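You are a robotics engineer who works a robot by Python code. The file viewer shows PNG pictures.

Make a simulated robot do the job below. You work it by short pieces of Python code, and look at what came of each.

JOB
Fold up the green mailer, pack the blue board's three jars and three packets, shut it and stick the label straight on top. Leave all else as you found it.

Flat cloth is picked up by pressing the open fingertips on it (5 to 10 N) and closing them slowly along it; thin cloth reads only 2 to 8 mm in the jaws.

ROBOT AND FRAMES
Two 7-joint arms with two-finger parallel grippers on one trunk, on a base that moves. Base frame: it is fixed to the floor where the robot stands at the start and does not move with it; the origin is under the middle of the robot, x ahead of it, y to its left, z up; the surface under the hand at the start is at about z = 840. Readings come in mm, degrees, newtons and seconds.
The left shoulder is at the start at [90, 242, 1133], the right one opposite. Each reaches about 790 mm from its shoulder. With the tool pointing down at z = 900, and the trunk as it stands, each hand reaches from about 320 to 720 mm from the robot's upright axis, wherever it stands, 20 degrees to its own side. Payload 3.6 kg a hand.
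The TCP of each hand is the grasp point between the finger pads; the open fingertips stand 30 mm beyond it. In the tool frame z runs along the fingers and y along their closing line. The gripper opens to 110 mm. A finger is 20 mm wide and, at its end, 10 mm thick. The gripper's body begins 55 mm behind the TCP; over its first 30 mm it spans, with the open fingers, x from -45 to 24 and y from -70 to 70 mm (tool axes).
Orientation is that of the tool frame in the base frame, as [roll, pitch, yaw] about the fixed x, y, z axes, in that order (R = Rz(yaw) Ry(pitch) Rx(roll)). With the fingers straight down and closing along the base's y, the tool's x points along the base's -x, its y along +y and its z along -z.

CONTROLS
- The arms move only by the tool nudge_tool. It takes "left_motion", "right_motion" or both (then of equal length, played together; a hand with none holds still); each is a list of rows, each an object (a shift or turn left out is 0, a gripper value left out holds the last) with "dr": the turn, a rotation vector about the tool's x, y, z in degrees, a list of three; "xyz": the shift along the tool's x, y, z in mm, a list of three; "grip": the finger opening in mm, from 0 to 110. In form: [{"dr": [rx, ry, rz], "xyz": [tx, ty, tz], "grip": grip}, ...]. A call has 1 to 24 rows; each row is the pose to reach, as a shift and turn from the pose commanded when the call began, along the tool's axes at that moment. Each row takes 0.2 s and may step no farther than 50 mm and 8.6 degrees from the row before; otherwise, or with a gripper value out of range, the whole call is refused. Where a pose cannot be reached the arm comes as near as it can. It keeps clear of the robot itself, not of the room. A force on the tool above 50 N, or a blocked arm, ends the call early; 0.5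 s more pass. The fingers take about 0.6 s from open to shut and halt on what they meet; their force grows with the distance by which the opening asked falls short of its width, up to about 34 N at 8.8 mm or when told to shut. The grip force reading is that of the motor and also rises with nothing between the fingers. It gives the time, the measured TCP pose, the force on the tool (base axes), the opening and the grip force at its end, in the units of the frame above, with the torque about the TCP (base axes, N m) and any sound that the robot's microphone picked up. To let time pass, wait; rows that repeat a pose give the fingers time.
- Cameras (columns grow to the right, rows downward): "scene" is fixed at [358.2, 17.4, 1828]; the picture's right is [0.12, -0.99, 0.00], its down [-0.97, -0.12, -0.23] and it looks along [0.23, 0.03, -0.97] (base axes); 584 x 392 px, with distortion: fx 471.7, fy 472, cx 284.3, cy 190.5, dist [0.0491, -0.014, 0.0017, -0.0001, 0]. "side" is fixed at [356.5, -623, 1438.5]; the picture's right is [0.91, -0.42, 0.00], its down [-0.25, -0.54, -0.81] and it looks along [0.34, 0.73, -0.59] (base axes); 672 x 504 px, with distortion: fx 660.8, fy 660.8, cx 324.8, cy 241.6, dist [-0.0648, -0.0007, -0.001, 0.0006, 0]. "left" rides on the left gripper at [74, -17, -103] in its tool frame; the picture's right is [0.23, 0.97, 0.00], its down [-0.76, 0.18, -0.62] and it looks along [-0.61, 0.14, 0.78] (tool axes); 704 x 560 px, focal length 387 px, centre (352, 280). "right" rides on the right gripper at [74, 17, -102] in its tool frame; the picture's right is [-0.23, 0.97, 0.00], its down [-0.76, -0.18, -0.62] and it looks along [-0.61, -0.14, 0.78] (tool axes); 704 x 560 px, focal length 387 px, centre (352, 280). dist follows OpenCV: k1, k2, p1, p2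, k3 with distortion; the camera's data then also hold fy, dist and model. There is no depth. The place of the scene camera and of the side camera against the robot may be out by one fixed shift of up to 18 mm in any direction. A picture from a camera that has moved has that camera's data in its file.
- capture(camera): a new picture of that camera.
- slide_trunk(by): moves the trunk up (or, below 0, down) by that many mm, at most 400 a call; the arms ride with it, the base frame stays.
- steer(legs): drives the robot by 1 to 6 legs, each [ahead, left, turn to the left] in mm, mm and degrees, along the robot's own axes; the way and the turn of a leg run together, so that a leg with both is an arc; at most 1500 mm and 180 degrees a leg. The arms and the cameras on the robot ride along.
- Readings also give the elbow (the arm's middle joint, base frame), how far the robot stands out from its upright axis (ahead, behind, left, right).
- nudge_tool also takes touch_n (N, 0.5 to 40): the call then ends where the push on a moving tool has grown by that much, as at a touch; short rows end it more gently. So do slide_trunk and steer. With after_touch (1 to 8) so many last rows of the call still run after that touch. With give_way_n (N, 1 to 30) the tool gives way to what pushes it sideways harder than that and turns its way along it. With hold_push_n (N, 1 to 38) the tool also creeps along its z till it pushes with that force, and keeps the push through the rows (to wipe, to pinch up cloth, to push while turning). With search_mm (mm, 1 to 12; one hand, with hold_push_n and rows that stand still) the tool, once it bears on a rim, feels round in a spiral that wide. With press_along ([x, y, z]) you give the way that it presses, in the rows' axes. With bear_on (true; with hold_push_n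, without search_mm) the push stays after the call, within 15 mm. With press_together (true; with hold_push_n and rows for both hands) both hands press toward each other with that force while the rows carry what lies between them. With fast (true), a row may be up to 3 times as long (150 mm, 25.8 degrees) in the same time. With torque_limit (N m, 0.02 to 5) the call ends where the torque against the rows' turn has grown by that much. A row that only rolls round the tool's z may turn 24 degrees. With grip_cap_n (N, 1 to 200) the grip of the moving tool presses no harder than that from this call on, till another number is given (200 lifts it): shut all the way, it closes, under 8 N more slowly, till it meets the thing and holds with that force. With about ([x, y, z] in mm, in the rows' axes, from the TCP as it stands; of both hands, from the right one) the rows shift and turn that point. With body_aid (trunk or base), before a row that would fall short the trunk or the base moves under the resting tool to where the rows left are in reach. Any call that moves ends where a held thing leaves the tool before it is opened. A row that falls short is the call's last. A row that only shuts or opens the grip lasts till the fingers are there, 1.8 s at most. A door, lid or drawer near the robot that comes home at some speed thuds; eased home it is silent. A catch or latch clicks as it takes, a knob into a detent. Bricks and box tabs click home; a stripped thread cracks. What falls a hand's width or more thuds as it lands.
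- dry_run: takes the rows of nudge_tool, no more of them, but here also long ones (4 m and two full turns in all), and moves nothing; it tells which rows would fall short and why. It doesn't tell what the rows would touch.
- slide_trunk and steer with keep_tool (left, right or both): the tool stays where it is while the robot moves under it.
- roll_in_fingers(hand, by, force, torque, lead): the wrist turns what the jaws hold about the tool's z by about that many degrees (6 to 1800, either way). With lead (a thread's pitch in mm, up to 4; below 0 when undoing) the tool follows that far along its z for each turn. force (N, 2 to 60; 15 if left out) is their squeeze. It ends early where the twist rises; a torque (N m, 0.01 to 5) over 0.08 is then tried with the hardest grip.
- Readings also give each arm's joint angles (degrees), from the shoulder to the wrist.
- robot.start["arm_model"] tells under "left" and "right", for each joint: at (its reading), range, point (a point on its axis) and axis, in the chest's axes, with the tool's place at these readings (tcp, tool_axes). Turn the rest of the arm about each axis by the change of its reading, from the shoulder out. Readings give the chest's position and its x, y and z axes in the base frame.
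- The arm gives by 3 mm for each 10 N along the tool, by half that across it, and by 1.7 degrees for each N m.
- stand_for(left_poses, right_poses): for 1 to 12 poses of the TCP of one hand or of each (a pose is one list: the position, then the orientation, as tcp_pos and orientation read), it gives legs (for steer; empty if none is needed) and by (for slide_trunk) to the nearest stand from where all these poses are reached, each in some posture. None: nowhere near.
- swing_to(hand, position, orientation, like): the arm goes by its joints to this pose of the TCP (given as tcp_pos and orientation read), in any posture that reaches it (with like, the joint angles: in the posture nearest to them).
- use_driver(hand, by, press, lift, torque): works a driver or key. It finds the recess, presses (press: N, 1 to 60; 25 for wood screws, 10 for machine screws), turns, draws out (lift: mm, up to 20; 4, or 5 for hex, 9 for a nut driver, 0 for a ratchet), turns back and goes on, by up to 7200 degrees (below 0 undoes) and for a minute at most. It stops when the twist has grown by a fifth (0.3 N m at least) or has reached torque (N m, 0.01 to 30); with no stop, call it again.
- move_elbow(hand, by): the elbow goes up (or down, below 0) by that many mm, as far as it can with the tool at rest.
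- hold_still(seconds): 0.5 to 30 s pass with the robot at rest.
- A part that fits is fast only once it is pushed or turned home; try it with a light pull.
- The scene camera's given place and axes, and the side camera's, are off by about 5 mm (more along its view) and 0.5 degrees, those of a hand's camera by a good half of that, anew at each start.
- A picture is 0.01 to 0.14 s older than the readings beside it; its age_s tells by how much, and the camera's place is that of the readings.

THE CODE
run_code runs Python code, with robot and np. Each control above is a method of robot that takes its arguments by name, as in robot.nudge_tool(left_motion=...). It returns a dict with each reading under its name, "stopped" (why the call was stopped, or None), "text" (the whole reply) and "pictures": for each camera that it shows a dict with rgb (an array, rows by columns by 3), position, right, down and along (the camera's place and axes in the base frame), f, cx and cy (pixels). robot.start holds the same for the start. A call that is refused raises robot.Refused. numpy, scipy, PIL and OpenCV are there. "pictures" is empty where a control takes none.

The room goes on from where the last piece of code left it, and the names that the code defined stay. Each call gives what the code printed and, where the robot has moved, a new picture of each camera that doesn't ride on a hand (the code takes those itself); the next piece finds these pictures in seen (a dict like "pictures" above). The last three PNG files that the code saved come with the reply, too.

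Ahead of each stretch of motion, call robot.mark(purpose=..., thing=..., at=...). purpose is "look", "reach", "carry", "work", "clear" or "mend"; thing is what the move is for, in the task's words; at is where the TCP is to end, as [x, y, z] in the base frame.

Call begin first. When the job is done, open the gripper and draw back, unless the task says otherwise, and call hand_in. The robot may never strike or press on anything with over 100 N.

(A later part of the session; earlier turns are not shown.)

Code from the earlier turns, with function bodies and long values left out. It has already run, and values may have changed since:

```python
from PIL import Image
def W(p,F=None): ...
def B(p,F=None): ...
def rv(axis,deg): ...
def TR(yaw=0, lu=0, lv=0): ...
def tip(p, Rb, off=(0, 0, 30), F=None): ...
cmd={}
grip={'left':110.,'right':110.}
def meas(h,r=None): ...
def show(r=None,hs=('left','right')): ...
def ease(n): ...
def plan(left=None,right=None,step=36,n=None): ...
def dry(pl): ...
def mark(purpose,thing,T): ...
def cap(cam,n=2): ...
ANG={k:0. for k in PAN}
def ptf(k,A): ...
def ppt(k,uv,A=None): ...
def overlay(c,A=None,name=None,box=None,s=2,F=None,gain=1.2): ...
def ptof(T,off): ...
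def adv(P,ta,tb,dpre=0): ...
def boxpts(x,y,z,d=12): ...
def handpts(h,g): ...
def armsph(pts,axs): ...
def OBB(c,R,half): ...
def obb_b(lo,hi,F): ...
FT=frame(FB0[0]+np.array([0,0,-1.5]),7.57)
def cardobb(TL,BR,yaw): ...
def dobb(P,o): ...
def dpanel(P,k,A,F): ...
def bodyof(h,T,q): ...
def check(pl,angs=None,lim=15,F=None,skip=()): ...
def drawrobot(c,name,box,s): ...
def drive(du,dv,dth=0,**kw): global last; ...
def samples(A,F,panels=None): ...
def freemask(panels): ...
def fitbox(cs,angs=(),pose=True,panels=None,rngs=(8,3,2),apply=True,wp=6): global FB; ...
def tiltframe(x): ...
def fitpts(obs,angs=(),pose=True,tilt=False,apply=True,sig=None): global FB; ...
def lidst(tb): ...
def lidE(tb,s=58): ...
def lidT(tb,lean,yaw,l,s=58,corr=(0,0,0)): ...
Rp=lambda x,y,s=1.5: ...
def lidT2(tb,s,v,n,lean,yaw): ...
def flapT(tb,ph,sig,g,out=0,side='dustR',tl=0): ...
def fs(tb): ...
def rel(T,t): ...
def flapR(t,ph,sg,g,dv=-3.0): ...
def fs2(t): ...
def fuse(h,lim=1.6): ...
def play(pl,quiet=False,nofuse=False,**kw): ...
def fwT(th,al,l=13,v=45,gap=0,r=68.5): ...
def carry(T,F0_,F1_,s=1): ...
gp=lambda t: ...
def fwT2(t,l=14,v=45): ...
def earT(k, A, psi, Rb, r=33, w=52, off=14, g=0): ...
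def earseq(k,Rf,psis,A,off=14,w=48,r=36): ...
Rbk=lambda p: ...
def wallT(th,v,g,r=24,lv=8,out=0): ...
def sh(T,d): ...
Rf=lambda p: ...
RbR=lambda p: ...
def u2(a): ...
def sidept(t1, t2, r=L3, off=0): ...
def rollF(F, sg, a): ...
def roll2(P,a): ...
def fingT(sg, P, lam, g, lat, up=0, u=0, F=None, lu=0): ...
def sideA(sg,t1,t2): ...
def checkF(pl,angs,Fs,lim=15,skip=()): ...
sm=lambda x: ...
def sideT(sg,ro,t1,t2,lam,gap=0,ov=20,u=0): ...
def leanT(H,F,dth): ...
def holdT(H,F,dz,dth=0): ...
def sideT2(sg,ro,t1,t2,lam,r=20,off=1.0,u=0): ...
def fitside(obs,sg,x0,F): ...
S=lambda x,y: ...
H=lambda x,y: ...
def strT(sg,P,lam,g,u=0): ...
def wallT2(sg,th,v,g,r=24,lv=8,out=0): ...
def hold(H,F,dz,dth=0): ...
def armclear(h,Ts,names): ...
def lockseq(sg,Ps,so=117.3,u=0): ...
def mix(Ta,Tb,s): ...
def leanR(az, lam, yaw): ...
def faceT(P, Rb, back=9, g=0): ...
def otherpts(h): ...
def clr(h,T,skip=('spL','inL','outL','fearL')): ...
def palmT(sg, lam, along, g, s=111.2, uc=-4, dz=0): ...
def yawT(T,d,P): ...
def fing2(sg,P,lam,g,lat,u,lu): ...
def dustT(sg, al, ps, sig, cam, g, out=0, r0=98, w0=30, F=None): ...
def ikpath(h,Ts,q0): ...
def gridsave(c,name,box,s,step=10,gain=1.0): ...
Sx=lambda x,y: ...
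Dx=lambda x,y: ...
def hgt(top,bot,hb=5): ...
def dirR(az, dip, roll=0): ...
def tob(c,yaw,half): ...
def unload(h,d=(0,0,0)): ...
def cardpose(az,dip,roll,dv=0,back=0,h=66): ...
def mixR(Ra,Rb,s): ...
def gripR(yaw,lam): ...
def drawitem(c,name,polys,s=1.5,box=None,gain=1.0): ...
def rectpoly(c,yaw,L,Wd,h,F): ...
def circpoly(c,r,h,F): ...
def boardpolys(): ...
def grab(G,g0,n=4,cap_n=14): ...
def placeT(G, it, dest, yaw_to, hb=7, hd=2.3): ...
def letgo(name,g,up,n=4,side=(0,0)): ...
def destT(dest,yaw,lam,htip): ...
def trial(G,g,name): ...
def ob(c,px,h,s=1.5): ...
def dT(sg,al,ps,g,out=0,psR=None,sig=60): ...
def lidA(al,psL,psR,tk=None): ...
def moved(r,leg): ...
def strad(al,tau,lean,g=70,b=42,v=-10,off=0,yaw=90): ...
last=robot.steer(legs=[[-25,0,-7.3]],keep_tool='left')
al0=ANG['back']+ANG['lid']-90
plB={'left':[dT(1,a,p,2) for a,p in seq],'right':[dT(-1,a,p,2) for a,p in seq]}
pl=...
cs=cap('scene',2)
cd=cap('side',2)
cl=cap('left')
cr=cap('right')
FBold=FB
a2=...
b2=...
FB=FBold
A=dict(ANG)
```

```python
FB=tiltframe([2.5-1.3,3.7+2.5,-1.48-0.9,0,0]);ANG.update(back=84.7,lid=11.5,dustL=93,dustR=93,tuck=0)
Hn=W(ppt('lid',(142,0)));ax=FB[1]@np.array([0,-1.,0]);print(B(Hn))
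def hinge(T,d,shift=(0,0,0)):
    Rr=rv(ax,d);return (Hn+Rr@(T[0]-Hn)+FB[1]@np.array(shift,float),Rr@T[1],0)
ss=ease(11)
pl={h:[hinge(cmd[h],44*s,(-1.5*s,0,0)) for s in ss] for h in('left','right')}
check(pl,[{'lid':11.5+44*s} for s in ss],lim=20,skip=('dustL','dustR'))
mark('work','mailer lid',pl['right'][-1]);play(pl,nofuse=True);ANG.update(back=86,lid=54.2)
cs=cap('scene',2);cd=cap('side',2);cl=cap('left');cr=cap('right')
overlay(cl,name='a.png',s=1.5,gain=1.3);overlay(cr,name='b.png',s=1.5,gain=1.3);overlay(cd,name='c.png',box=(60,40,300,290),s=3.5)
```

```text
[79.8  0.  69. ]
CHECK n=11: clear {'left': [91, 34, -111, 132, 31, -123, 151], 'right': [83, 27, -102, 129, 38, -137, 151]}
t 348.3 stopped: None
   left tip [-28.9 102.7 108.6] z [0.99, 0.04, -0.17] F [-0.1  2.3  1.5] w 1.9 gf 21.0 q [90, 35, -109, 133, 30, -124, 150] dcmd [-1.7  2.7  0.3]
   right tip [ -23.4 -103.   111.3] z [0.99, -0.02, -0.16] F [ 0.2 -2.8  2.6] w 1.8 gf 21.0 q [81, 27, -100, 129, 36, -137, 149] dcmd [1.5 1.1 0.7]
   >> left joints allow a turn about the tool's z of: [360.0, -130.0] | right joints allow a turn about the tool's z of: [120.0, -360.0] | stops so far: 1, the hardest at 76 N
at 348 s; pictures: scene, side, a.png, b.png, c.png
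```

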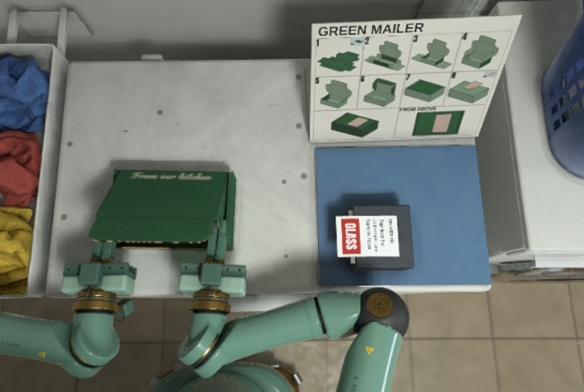

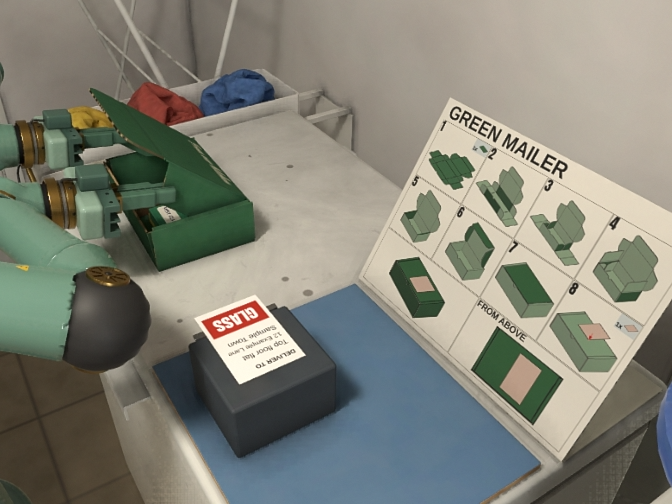

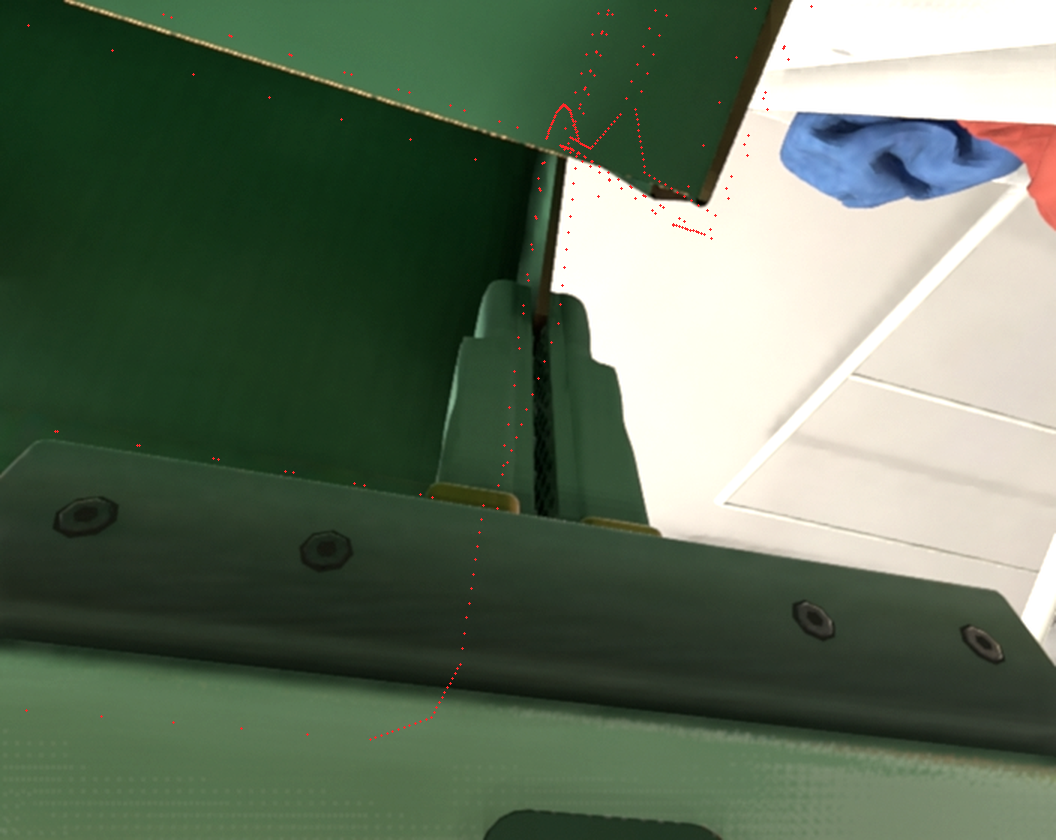

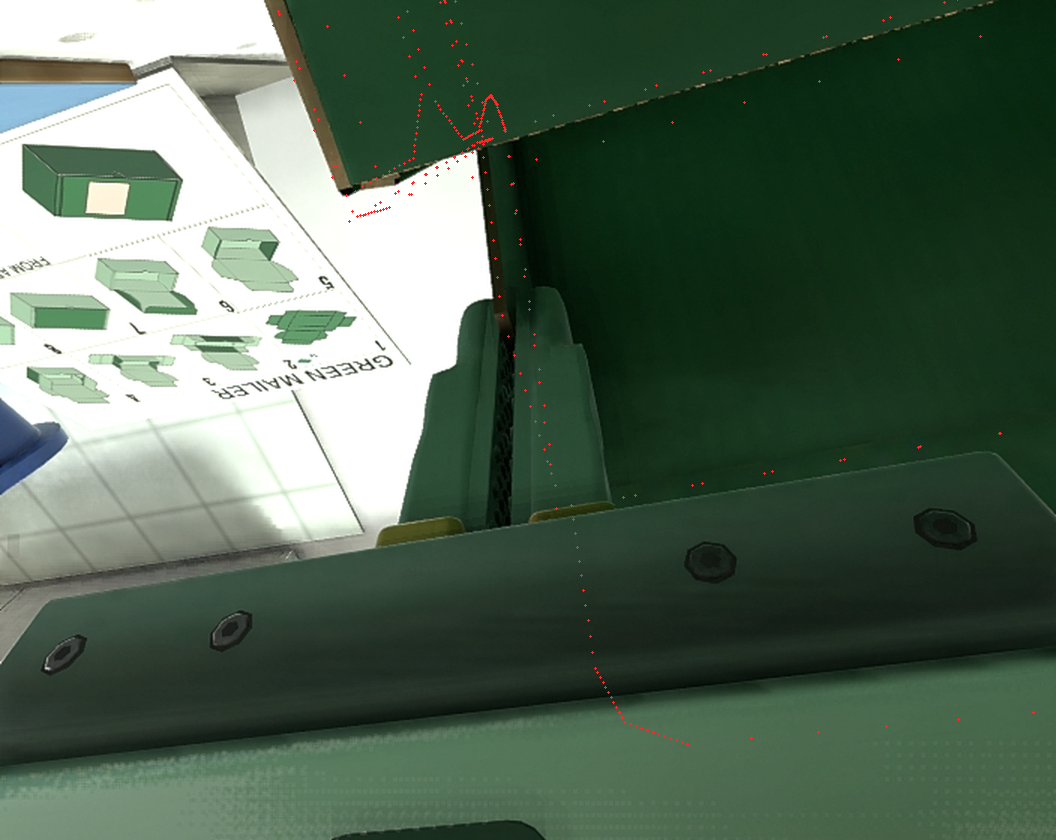

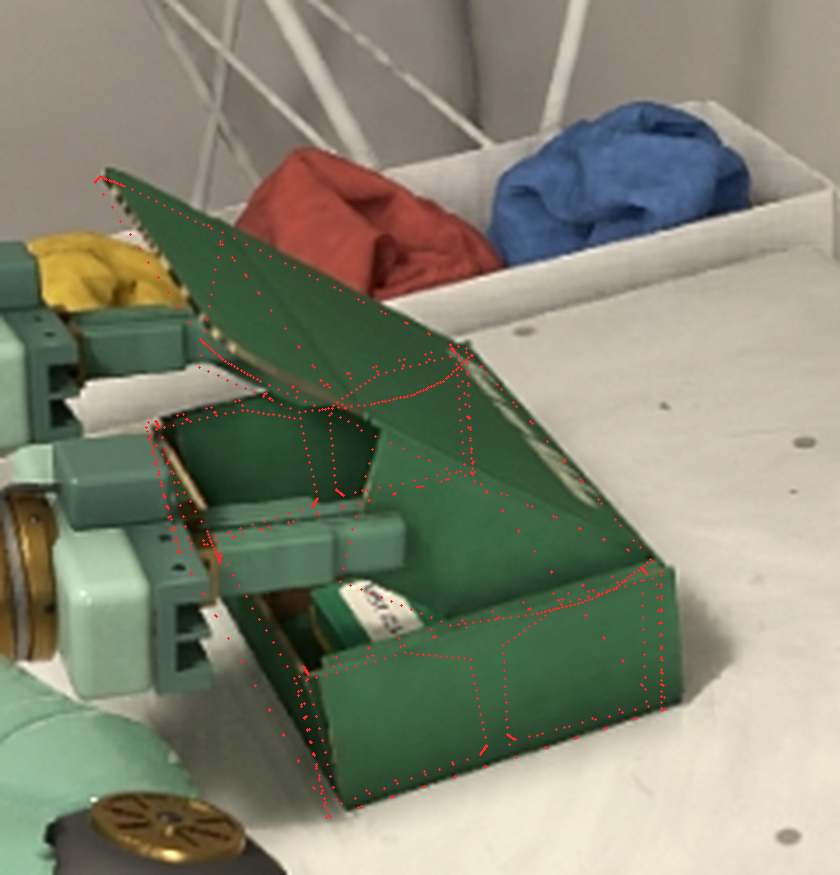

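```python
b=B(FB[0],FT);FB=tiltframe([b[0]+5.5,b[1]-1,-2.0,0,0]);ANG.update(back=90,lid=49.5,front=88)
fitbox([cs,cd,cl,cr],angs=('back','lid','tuck'),panels=['lid','tuck','outL','outR','base','front'])
overlay(cs,name='a.png',box=(70,150,260,280),s=5.5,gain=1.3);overlay(cd,name='b.png',box=(60,40,300,290),s=3.5)
Image.fromarray(np.hstack([overlay(cl,box=(200,0,600,200),s=2,gain=1.3),overlay(cr,box=(130,0,530,200),s=2,gain=1.3)])).save('c.png');show()
```

```text
fit [8, 25, 1, 0] d [2.7 1.7 0.3] centre [9.4 6.8] yaw -1.7 {'back': np.float64(90.0), 'lid': np.float64(48.9), 'tuck': np.float64(1.7)} rms 0.58
t 348.3 stopped: None
   left tip [-35.9 102.2 108.6] z [0.99, 0.02, -0.17] F [-0.1  2.3  1.5] w 1.9 gf 21.0 q [90, 35, -109, 133, 30, -124, 150] dcmd [-1.7  2.7  0.3]
   right tip [ -32.8 -103.6  111.3] z [0.99, -0.03, -0.16] F [ 0.2 -2.8  2.6] w 1.8 gf 21.0 q [81, 27, -100, 129, 36, -137, 149] dcmd [1.5 1.  0.7]
   >> left joints allow a turn about the tool's z of: [360.0, -130.0] | right joints allow a turn about the tool's z of: [120.0, -360.0] | stops so far: 1, the hardest at 76 N
at 348 s; pictures: a.png, b.png, c.png
```

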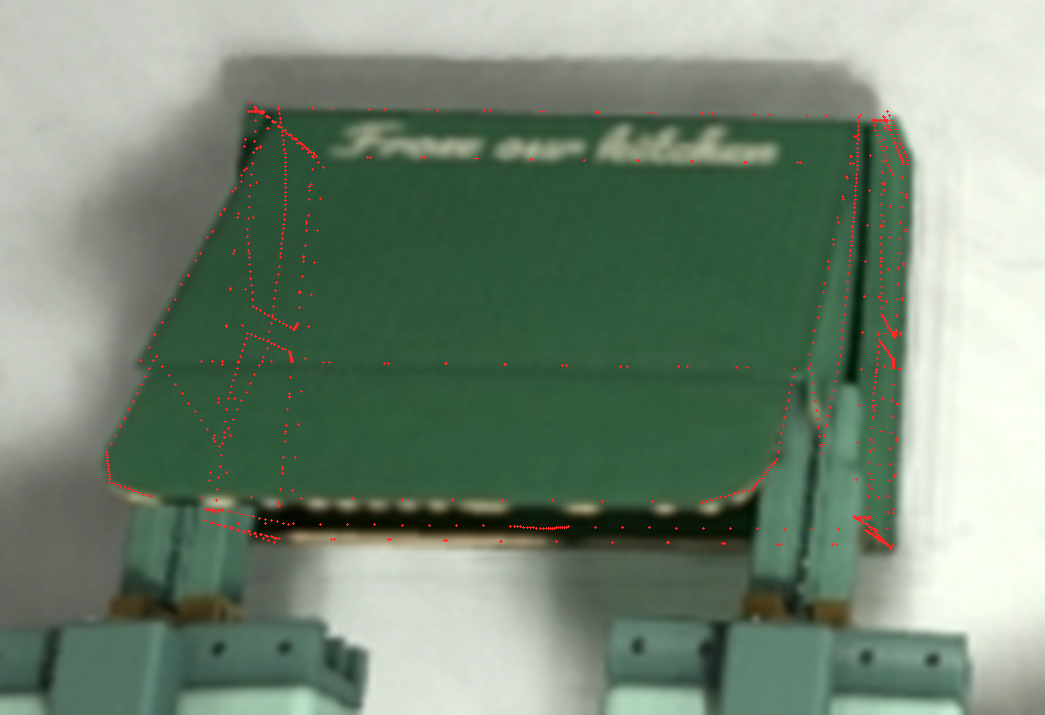

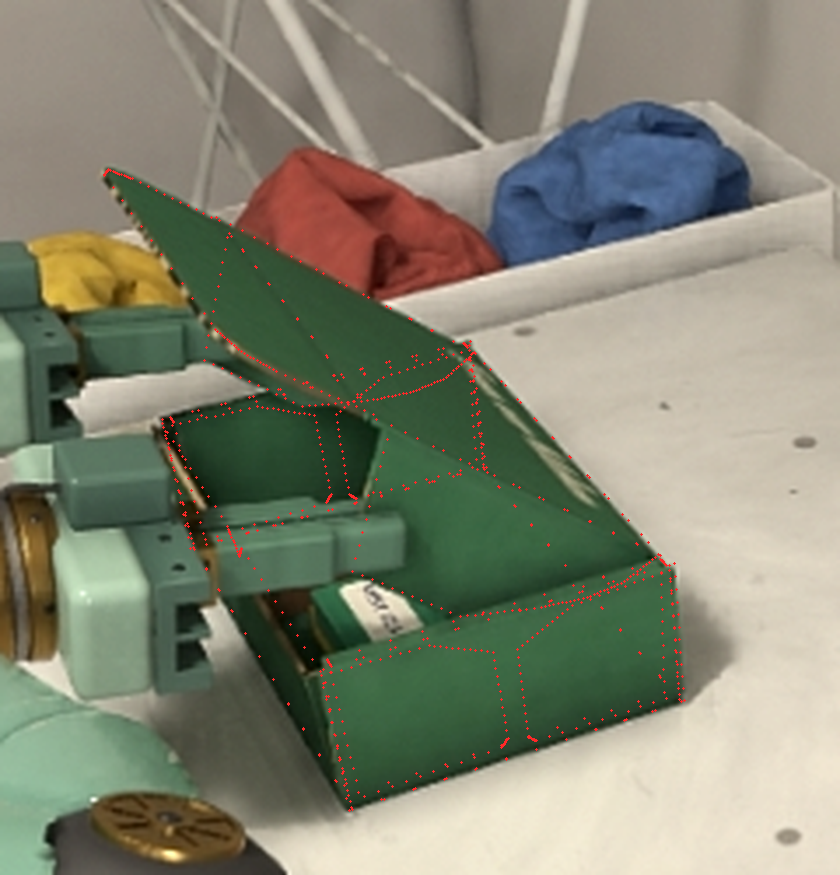

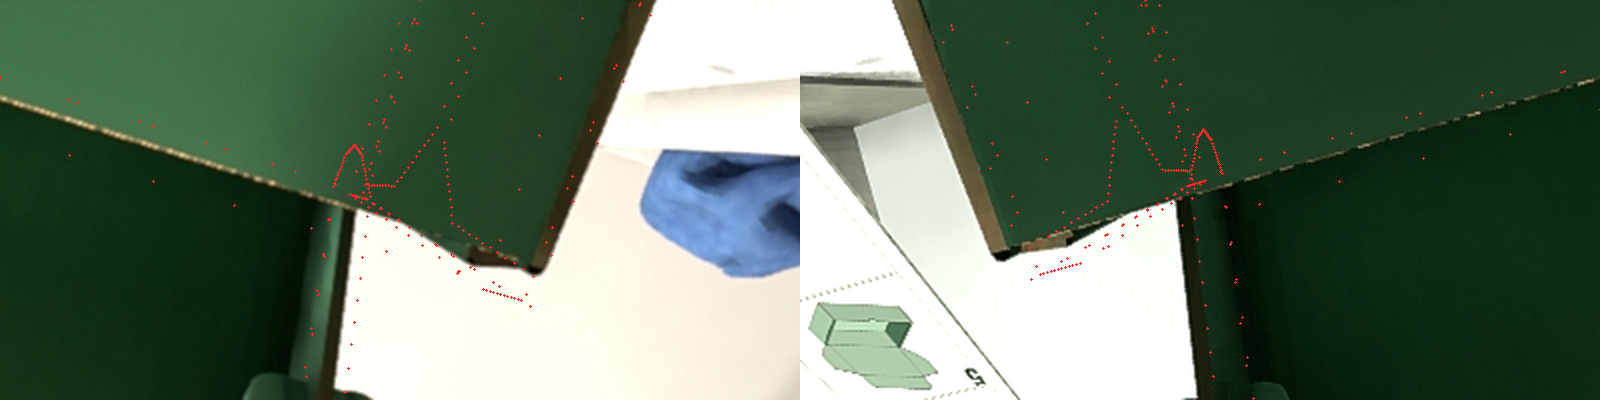

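```python
fitpts([(cs,'lid',(287.5,104.5),(95.5,216.2)),(cs,'lid',(287.5,-104.5),(217.3,218.7)),(cs,'outR',(-75,-185),(232.2,249.8)),(cs,'outR',(75,-185),(232.2,171.8)),(cs,'outL',(75,185),(115.2,169.3)),
 (cd,'outR',(-75,-114.5),(158.6,269.8)),(cd,'outR',(75,-114.5),(254.5,240.2)),(cd,'outR',(75,-184.3),(252.8,201.7)),(cd,'front',(-142,-113),(149.1,232)),(cd,'front',(-142,113),(104.9,162.9)),(cs,'front',(-142,0),(170.5,248.6))],angs=('front','back','lid'))
fitbox([cs,cd],angs=('lid','tuck'),pose=False,panels=['lid','tuck'])
overlay(cs,name='a.png',box=(70,150,260,280),s=5.5,gain=1.3)
alN=ANG['back']+ANG['lid']-90;print('alpha',alN)
def strad(al,tau,lean,g=70,b=42,v=10,off=0):
    A=dict(ANG);A.update(lid=90+al-ANG['back'],tuck=tau);Rt,t=ptf('tuck',A);P=Rt@np.array([287.5+b,v,-1.2-off])+t
    Rb=TR(-90,-lean,0);y=Rb[:,1]*np.sign(-Rb[0,1]);return (*tip(P-y*(g/2),Rb),g)
T0=cmd['left'];zb=FB[1].T@T0[1][:,2];Ra=FB[1].T@T0[1];S0=strad(alN,0,0,b=42,off=22);Rb=FB[1].T@S0[1];print(B(S0[0]+S0[1][:,2]*30))
wl=[(*sh(T0,-zb*14+[0,2,0]),14),(*sh(T0,-zb*30+[0,4,0]),16),(*tip((-72,150,125),mixR(Ra,Rb,.15)),25),(*tip((-60,185,175),mixR(Ra,Rb,.5)),45),(*tip((-45,140,232),mixR(Ra,Rb,.85)),62),(*sh(S0,(0,45,8))[:2],70),S0]
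grip['left']=14
pl=plan(left=wl,step=36);check(pl,lim=22);dry(pl);armclear('left',pl['left'],['basket','cloths','table'])
print(np.c_[ikpath('left',pl['left'],last['left_joint angles'])].round(0)[::2])
```

```text
pose [ 6.7  4.7 -1.6  0.   0. ] {'front': 86.9, 'back': 94.8, 'lid': 41.1} res [-0.1  0.7  0.5 -0.7 -3.4 -3.   0.2 -0.5  1.2  0.7  0.   3.2  0.1  1.3 -1.1  0.5  0.2  1.4 -0.6 -0.6 -1.5 -0.9]
fit [6, 19] d [ 0.  0. -0.] centre [6.7 4.7] yaw -1.63 {'lid': np.float64(41.9), 'tuck': np.float64(1.1)} rms 0.71
alpha 46.72216579525997
[-17.8  10.  214.5]
CHECK n=23: left/f+/dustL 9@0; left/f-/dustL 6@0; left/IK -27@4; left/f-/tuck 15@22 {'left': [134, 5, -115, 67, 160, -103, -6]}
DRY: left hand would fall short: row 4, 5, 6, 7, 8, 9, 10, 11, 12, 13, 14, 15 (row 4: joint 4 at its end (1 is at the shoulder); short by 21.0 mm and 5.0 degrees; another posture of the arm reaches the last pose; with body_aid the robot looks for a place from which the rows are in reach)
left ['basket', 'cloths', 'table'] [126  84  99] end [328, 292, 335] elbow [-200.7  233.6  439.8]
[[  89.   35. -109.  135.   31. -126.  150.    0.]
 [  93.   40. -111.  142.   32. -122.  145.    6.]
 [ 108.   52. -119.  142.   28.  -90.  123.   27.]
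 [ 123.   61. -123.  142.   40.  -66.   96.   19.]
 [ 135.   65. -125.  141.   58.  -58.   72.    0.]
 [ 143.   63. -126.  134.   84.  -55.   45.    0.]
 [ 145.   58. -123.  125.  107.  -61.   24.    0.]
 [ 146.   50. -120.  115.  126.  -71.   11.    0.]
 [ 144.   40. -117.  104.  140.  -82.    2.    0.]
 [ 140.   27. -116.   90.  151.  -93.   -4.    0.]
 [ 135.   10. -115.   71.  160. -103.   -7.    0.]
 [ 134.    5. -115.   67.  160. -103.   -6.    0.]]
at 348 s; pictures: scene, side, a.png
```

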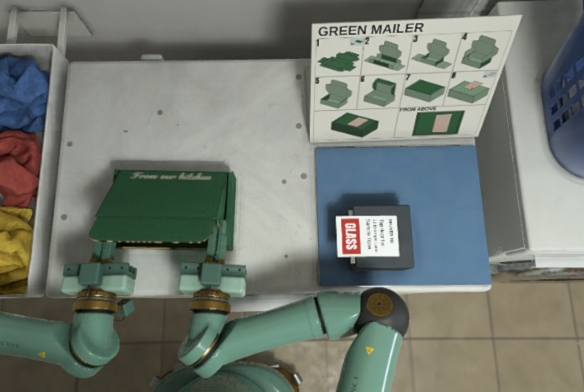

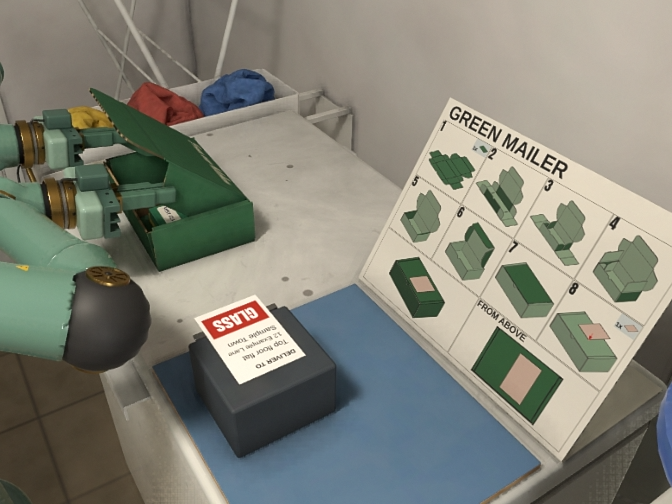

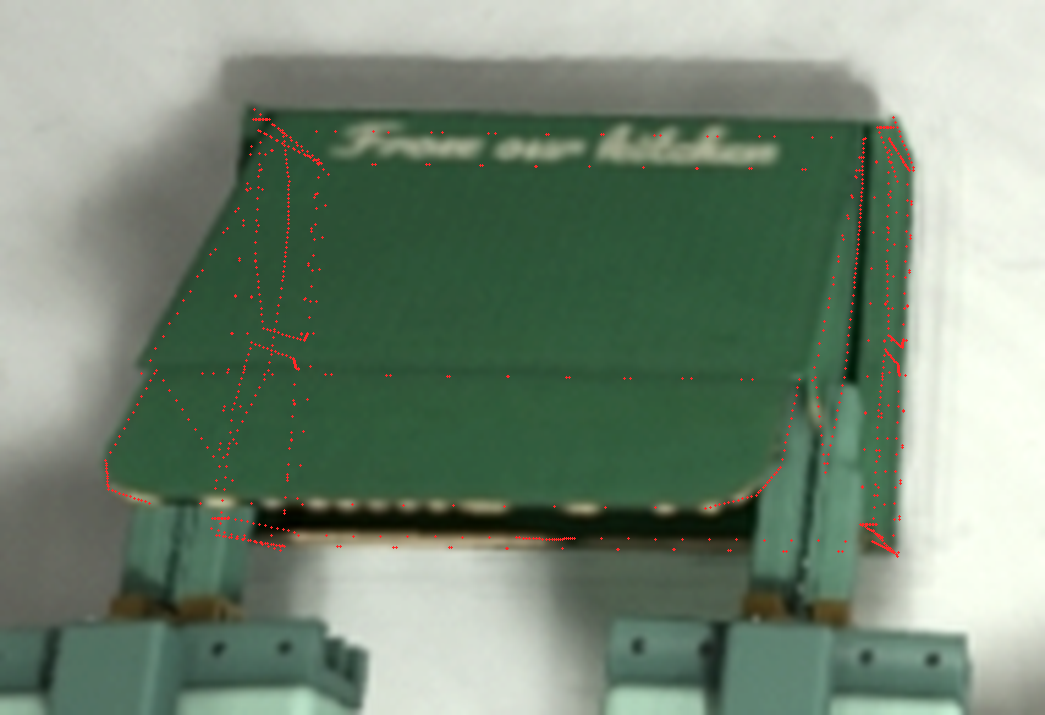

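```python
FB=tiltframe([7.8,5.6,-1.9,0,0]);ANG.update(back=89.7,lid=48.5,front=86.5,tuck=1)
fitbox([cs,cd],angs=('lid','tuck'),pose=False,panels=['lid','tuck'])
overlay(cs,name='a.png',box=(70,150,260,280),s=5.5,gain=1.3)
alN=ANG['back']+ANG['lid']-90;print('alpha',alN)
T0=cmd['left'];zb=FB[1].T@T0[1][:,2];Ra=FB[1].T@T0[1];S0=strad(alN,0,0,b=42,off=22);Rb=FB[1].T@S0[1];print(B(S0[0]+S0[1][:,2]*30))
wl=[(*sh(T0,-zb*14+[0,2,0]),14),(*sh(T0,-zb*30+[0,4,-1]),14),(*tip((-60,145,113),dirR(8,10,180)),16),(*tip((-20,182,122),dirR(2,22,178)),25),(*tip((0,190,165),mixR(dirR(0,22,180),Rb,.42)),45),(*tip((-12,150,222),mixR(dirR(0,22,180),Rb,.82)),62),(*sh(S0,(0,45,6))[:2],70),S0]
pl=plan(left=wl,step=38);check(pl,lim=22);armclear('left',pl['left'],['basket','cloths','table'])
rest=[strad(alN,0,0,b=42,off=7),strad(alN,30,-5,off=2),strad(alN,62,-10),strad(54,80,0),strad(58,95,5),strad(61,105,6.5),strad(70,105,15)]
dry(pl);dry({'left':pl['left'][1::2]+rest})
print(np.c_[ikpath('left',pl['left']+rest,last['left_joint angles'])].round(0)[::2])
```

```text
fit [5, 21] d [-0.  0. -0.] centre [7.8 5.6] yaw -1.9 {'lid': np.float64(48.9), 'tuck': np.float64(2.4)} rms 0.57
alpha 48.5723048967231
[-16.4  10.  210.8]
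CHECK n=23: left/f+/dustL 8@0; left/f-/dustL 7@0; left/f-/tuck 17@22 {'left': [128, 7, -106, 67, 155, -109, 0]}
left ['basket', 'cloths', 'table'] [124  79  99] end [315, 275, 329] elbow [-188.6  242.1  416.9]
DRY: every row is in reach
DRY: every row is in reach
[[  89.   35. -109.  135.   31. -126.  150.    0.]
 [  87.   42. -107.  140.   35. -132.  150.    0.]
 [ 102.   54. -107.  137.   38.  -95.  128.    0.]
 [ 110.   58. -108.  134.   45.  -76.  104.    0.]
 [ 118.   60. -110.  129.   60.  -64.   78.    0.]
 [ 124.   59. -110.  122.   80.  -60.   51.    0.]
 [ 127.   56. -108.  115.  102.  -66.   29.    0.]
 [ 130.   49. -106.  106.  120.  -78.   15.    0.]
 [ 132.   41. -105.   96.  135.  -90.    6.    0.]
 [ 131.   30. -106.   86.  145. -100.    1.    0.]
 [ 129.   13. -106.   72.  154. -110.   -1.    0.]
 [ 128.    7. -106.   67.  155. -109.   -0.    0.]
 [ 126.    8. -107.   73.  155. -107.    1.    0.]
 [ 122.   11. -107.   81.  142.  -97.    3.    0.]
 [ 120.   12. -108.   86.  130.  -90.    5.    0.]]
at 348 s; pictures: scene, side, a.png
```

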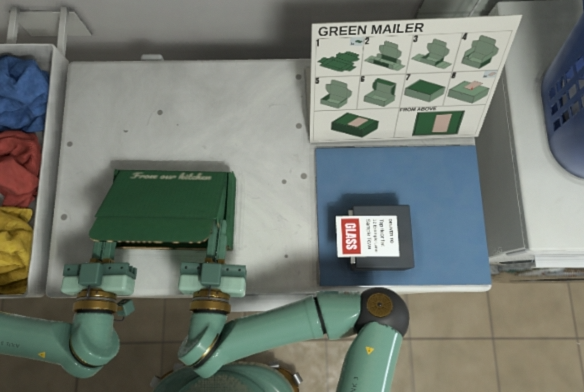

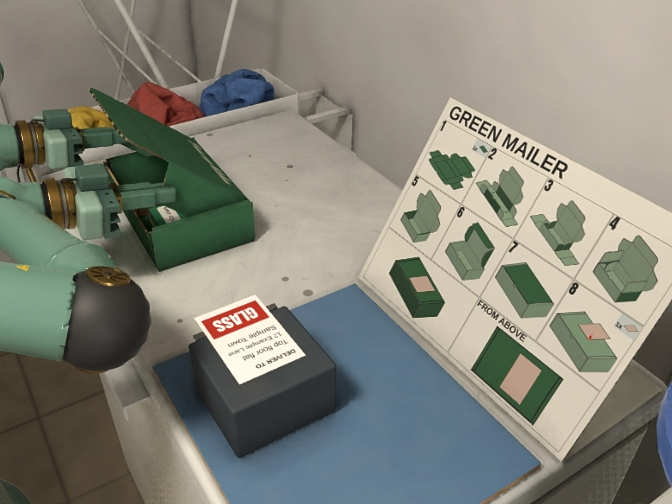

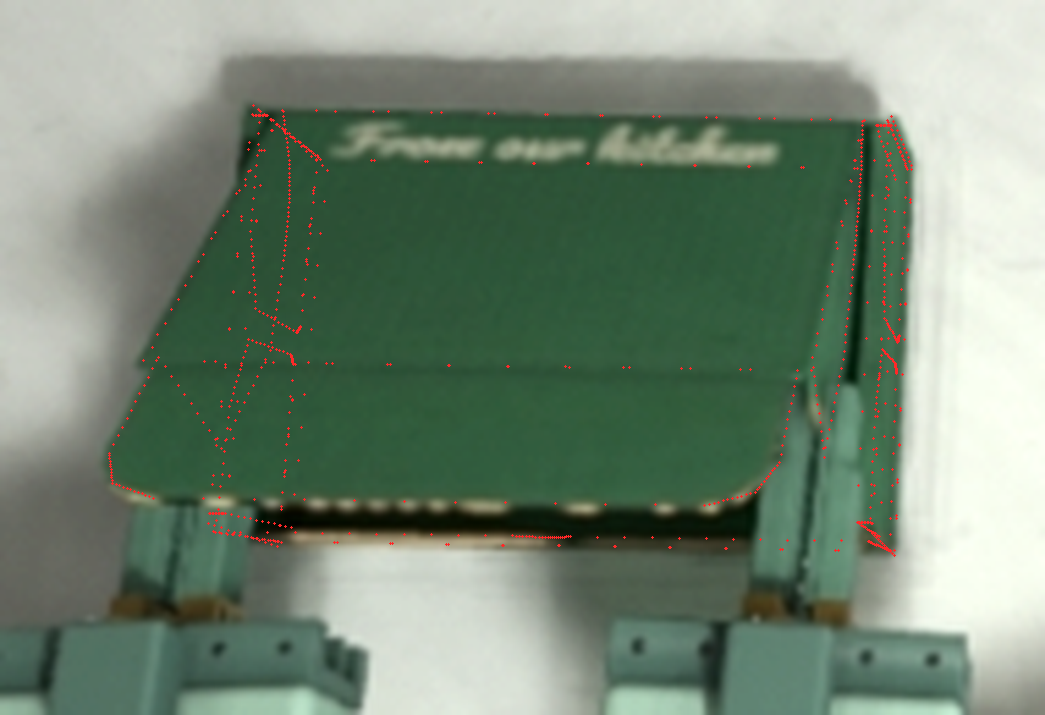

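```python
pl['left']=[(*sh(T0,(0,2,0)),14)]+pl['left']
mark('reach','mailer tuck flap',S0);play(pl)
cs=cap('scene',2);cd=cap('side',2);cl=cap('left');cr=cap('right')
ANG['dustL']=88
fitbox([cs,cd,cl],angs=('lid','tuck'),panels=['lid','tuck','outL','outR'],apply=False)
overlay(cl,name='a.png',s=1.5,gain=1.2);overlay(cd,name='b.png',box=(60,20,300,290),s=3.5);overlay(cr,name='c.png',s=1.5,gain=1.2)
```

```text
t 353.7 stopped: None
   left tip [-17.   10.2 211. ] z [-0.0, 0.01, -1.0] F [ 0.3 -0.3  0.4] w 70.0 gf 0.1 q [128, 7, -106, 67, 155, -109, 0] dcmd [-0.6  0.1  0.3]
   right tip [ -31.3 -102.3  111.2] z [0.99, -0.03, -0.16] F [-0.3 -1.9  2.7] w 1.8 gf 20.8 q [81, 27, -100, 129, 36, -137, 149] dcmd [1.1 1.2 0.6]
   >> left joints allow a turn about the tool's z of: [210.0, -180.0] | stops so far: 1, the hardest at 76 N
fit [8, 26, 6] d [ 0.4  1.1 -0.5] centre [8.3 6.7] yaw -2.41 {'lid': np.float64(49.6), 'tuck': np.float64(1.6)} rms 0.58
at 354 s; pictures: scene, side, a.png, b.png, c.png
```

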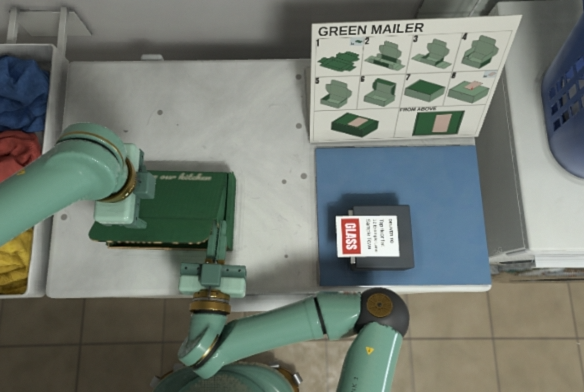

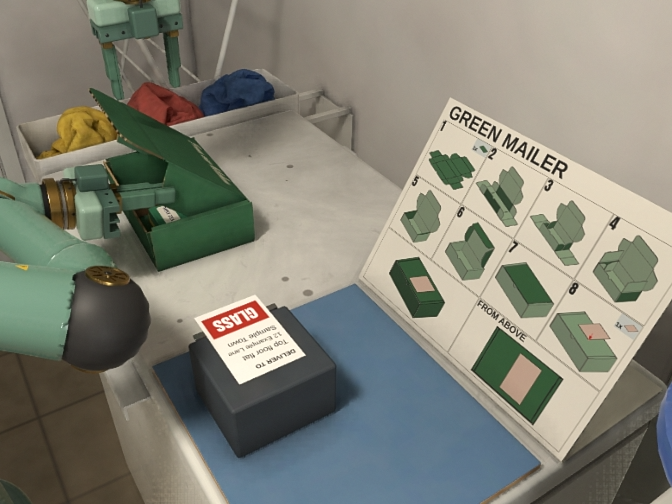

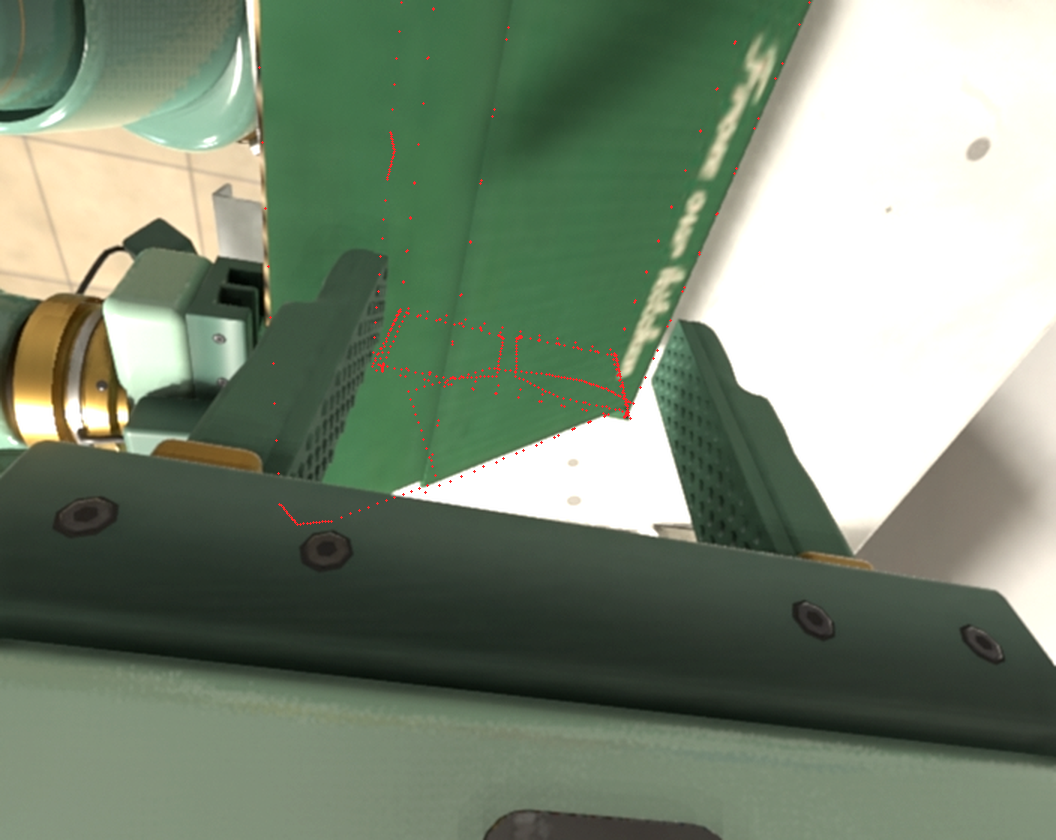

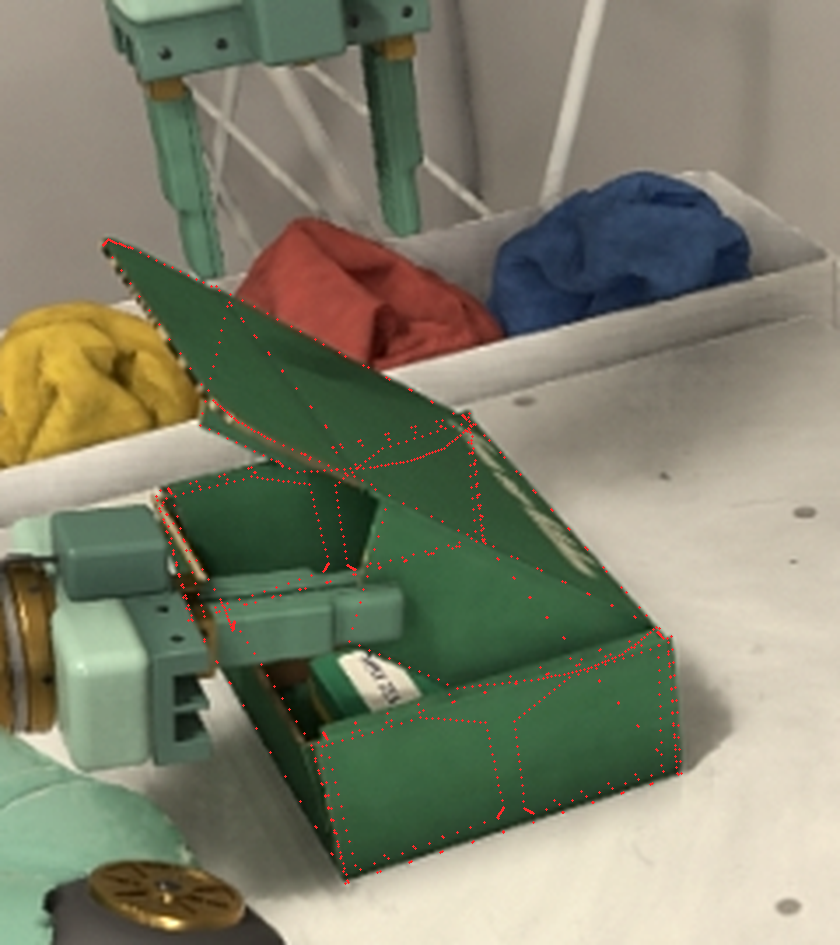

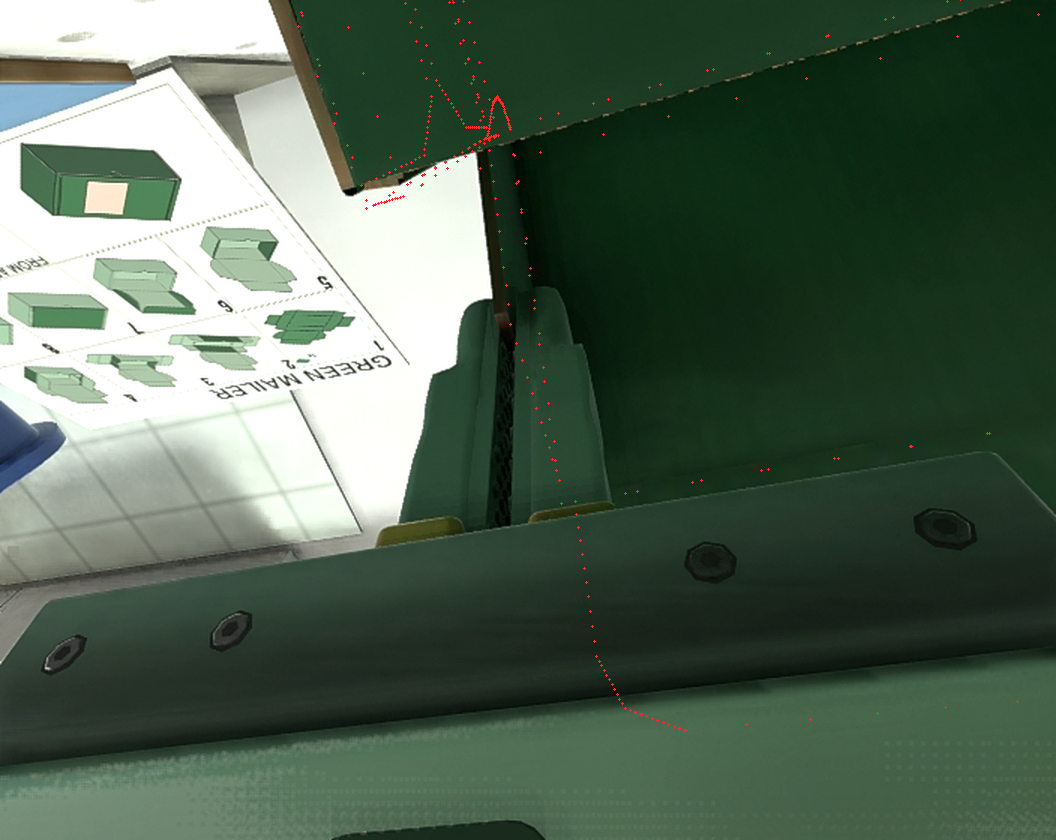

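```python
def strad(al,tau,lean,g=70,b=42,v=10,off=0):
    A=dict(ANG);A.update(lid=90+al-ANG['back'],tuck=tau);Rt,t=ptf('tuck',A);n=-Rt[:,2]
    Rb=TR(-90,-lean,0);y=Rb[:,1]*np.sign(-Rb[0,1]);z=Rb[:,2]
    pen=max(-(a*y+c*z)@n for a,c in((0,0),(7,0),(10,-3)))
    P=Rt@np.array([287.5+b,v,-1.2])+t+n*(off+pen);return (*tip(P-y*(g/2),Rb),g)
def gapA(al,T):
    A=dict(ANG);A.update(lid=90+al-ANG['back']);Rl,t=ptf('lid',A);Rb=FB[1].T@T[1];y=Rb[:,1]*np.sign(Rb[0,1]);z=Rb[:,2];P=B(T[0]+T[1][:,2]*30)+y*T[2]/2
    q=[(P+a*y+c*z-t)@Rl for a,c in((0,0),(7,0),(10,-3))];i=int(np.argmax([p[2] for p in q]));return round(-q[i][2]-1.2,1),round(q[i][0]-142,1)
for tau in(20,30,40,50,60,65,70,75):
    A=dict(ANG);A['tuck']=tau;Bd=bodyof('right',(*meas('right'),0),last['right_joint angles'])[0]
    print(tau,{k:round(float((dpanel(v[0],'tuck',A,FB)-v[1]).min()),1) for k,v in Bd.items() if k in('f+','f-','body')},[gapA(alN,strad(alN,tau,l)) for l in(0,-5,-10)])
for al,tau in((54,80),(58,95),(61,106),(66,106),(70,106)):
    A=dict(ANG);A.update(lid=90+al-ANG['back'],tuck=tau);print(al,tau,'tip',ppt('tuck',(349,0),A).round(1),[(l,gapA(al,strad(al,tau,l))) for l in(-4,0,4,8,12,16)])
print(ppt('front',(-142,50)))
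```

```text
20 {'f+': 41.8, 'f-': 42.4, 'body': 20.8} [(np.float64(34.3), np.float64(133.8)), (np.float64(29.0), np.float64(129.7)), (np.float64(23.4), np.float64(126.1))]
30 {'f+': 41.8, 'f-': 42.4, 'body': 11.5} [(np.float64(26.4), np.float64(130.7)), (np.float64(21.1), np.float64(126.5)), (np.float64(15.5), np.float64(122.8))]
40 {'f+': 33.1, 'f-': 35.3, 'body': 9.1} [(np.float64(19.2), np.float64(126.1)), (np.float64(14.3), np.float64(122.1)), (np.float64(9.2), np.float64(118.7))]
50 {'f+': 22.9, 'f-': 26.2, 'body': 11.3} [(np.float64(13.7), np.float64(120.9)), (np.float64(9.0), np.float64(117.1)), (np.float64(3.9), np.float64(113.7))]
60 {'f+': 12.9, 'f-': 17.8, 'body': 15.2} [(np.float64(9.3), np.float64(115.1)), (np.float64(4.6), np.float64(111.2)), (np.float64(-0.5), np.float64(107.8))]
65 {'f+': 8.8, 'f-': 14.2, 'body': 16.4} [(np.float64(7.6), np.float64(111.9)), (np.float64(2.8), np.float64(108.0)), (np.float64(-2.3), np.float64(104.6))]
70 {'f+': 4.1, 'f-': 11.3, 'body': 19.3} [(np.float64(6.1), np.float64(108.5)), (np.float64(1.3), np.float64(104.7)), (np.float64(-3.8), np.float64(101.3))]
75 {'f+': 2.5, 'f-': 8.6, 'body': 23.3} [(np.float64(4.9), np.float64(105.0)), (np.float64(0.1), np.float64(101.2)), (np.float64(-5.0), np.float64(97.8))]
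54 80 tip [-88.1   0.  112.1] [(-4, (np.float64(-5.3), np.float64(94.6))), (0, (np.float64(-1.2), np.float64(97.3))), (4, (np.float64(2.6), np.float64(100.4))), (8, (np.float64(6.3), np.float64(103.6))), (12, (np.float64(9.7), np.float64(107.1))), (16, (np.float64(12.8), np.float64(110.9)))]
58 95 tip [-77.5   0.   91.6] [(-4, (np.float64(-10.3), np.float64(81.2))), (0, (np.float64(-6.1), np.float64(83.7))), (4, (np.float64(-2.0), np.float64(86.4))), (8, (np.float64(1.9), np.float64(89.4))), (12, (np.float64(5.5), np.float64(92.7))), (16, (np.float64(8.9), np.float64(96.2)))]
61 106 tip [-67.2   0.   79.9] [(-4, (np.float64(-12.3), np.float64(71.6))), (0, (np.float64(-8.0), np.float64(73.9))), (4, (np.float64(-3.8), np.float64(76.4))), (8, (np.float64(0.2), np.float64(79.2))), (12, (np.float64(4.0), np.float64(82.2))), (16, (np.float64(7.6), np.float64(85.6)))]
66 106 tip [-67.6   0.   67.6] [(-4, (np.float64(-18.0), np.float64(69.3))), (0, (np.float64(-13.4), np.float64(71.1))), (4, (np.float64(-9.0), np.float64(73.3))), (8, (np.float64(-4.8), np.float64(75.7))), (12, (np.float64(-0.8), np.float64(78.4))), (16, (np.float64(3.1), np.float64(81.5)))]
70 106 tip [-67.2   0.   57.7] [(-4, (np.float64(-22.6), np.float64(67.8))), (0, (np.float64(-18.0), np.float64(69.3))), (4, (np.float64(-13.4), np.float64(71.1))), (8, (np.float64(-9.0), np.float64(73.3))), (12, (np.float64(-4.8), np.float64(75.7))), (16, (np.float64(-0.8), np.float64(78.4)))]
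[-77.7  50.   69.2]
at 354 s; pictures: none, as the robot has not moved
```

```python
Ts=[strad(alN,2,0,off=12),strad(alN,2,-0.5,off=2)]+[strad(alN,t,-1-6.5*t/62) for t in(10,20,30,40,49,57,62)]
mark('work','mailer tuck flap',Ts[-1]);play({'left':Ts},nofuse=True);ANG['tuck']=62
cs=cap('scene',2);cd=cap('side',2);cl=cap('left');cr=cap('right')
fitbox([cs,cd,cl],angs=('lid','tuck'),panels=['lid','tuck','outL','outR'],apply=False)
overlay(cl,name='a.png',s=1.5,gain=1.2);overlay(cd,name='b.png',box=(60,20,300,290),s=3.5);overlay(cr,name='c.png',s=1.5,gain=1.5)
```

```text
t 355.8 stopped: None
   left tip [-42.   10.8 149.2] z [-0.14, -0.0, -0.99] F [-4.1  0.9  4.1] w 70.7 gf 2.1 q [122, 8, -107, 71, 155, -107, 0] dcmd [-1.5  1.   1.8]
   right tip [ -30.6 -102.2  110.6] z [0.98, -0.03, -0.18] F [ 2.4 -0.4  0.6] w 1.8 gf 20.8 q [81, 27, -100, 129, 36, -136, 149] dcmd [1.8 1.2 0.4]
   >> left joints allow a turn about the tool's z of: [210.0, -180.0] | stops so far: 1, the hardest at 76 N
fit [20, 27, 4] d [ 0.9  1.1 -0.9] centre [8.7 6.7] yaw -2.76 {'lid': np.float64(50.5), 'tuck': np.float64(50.3)} rms 0.52
at 356 s; pictures: scene, side, a.png, b.png, c.png
```

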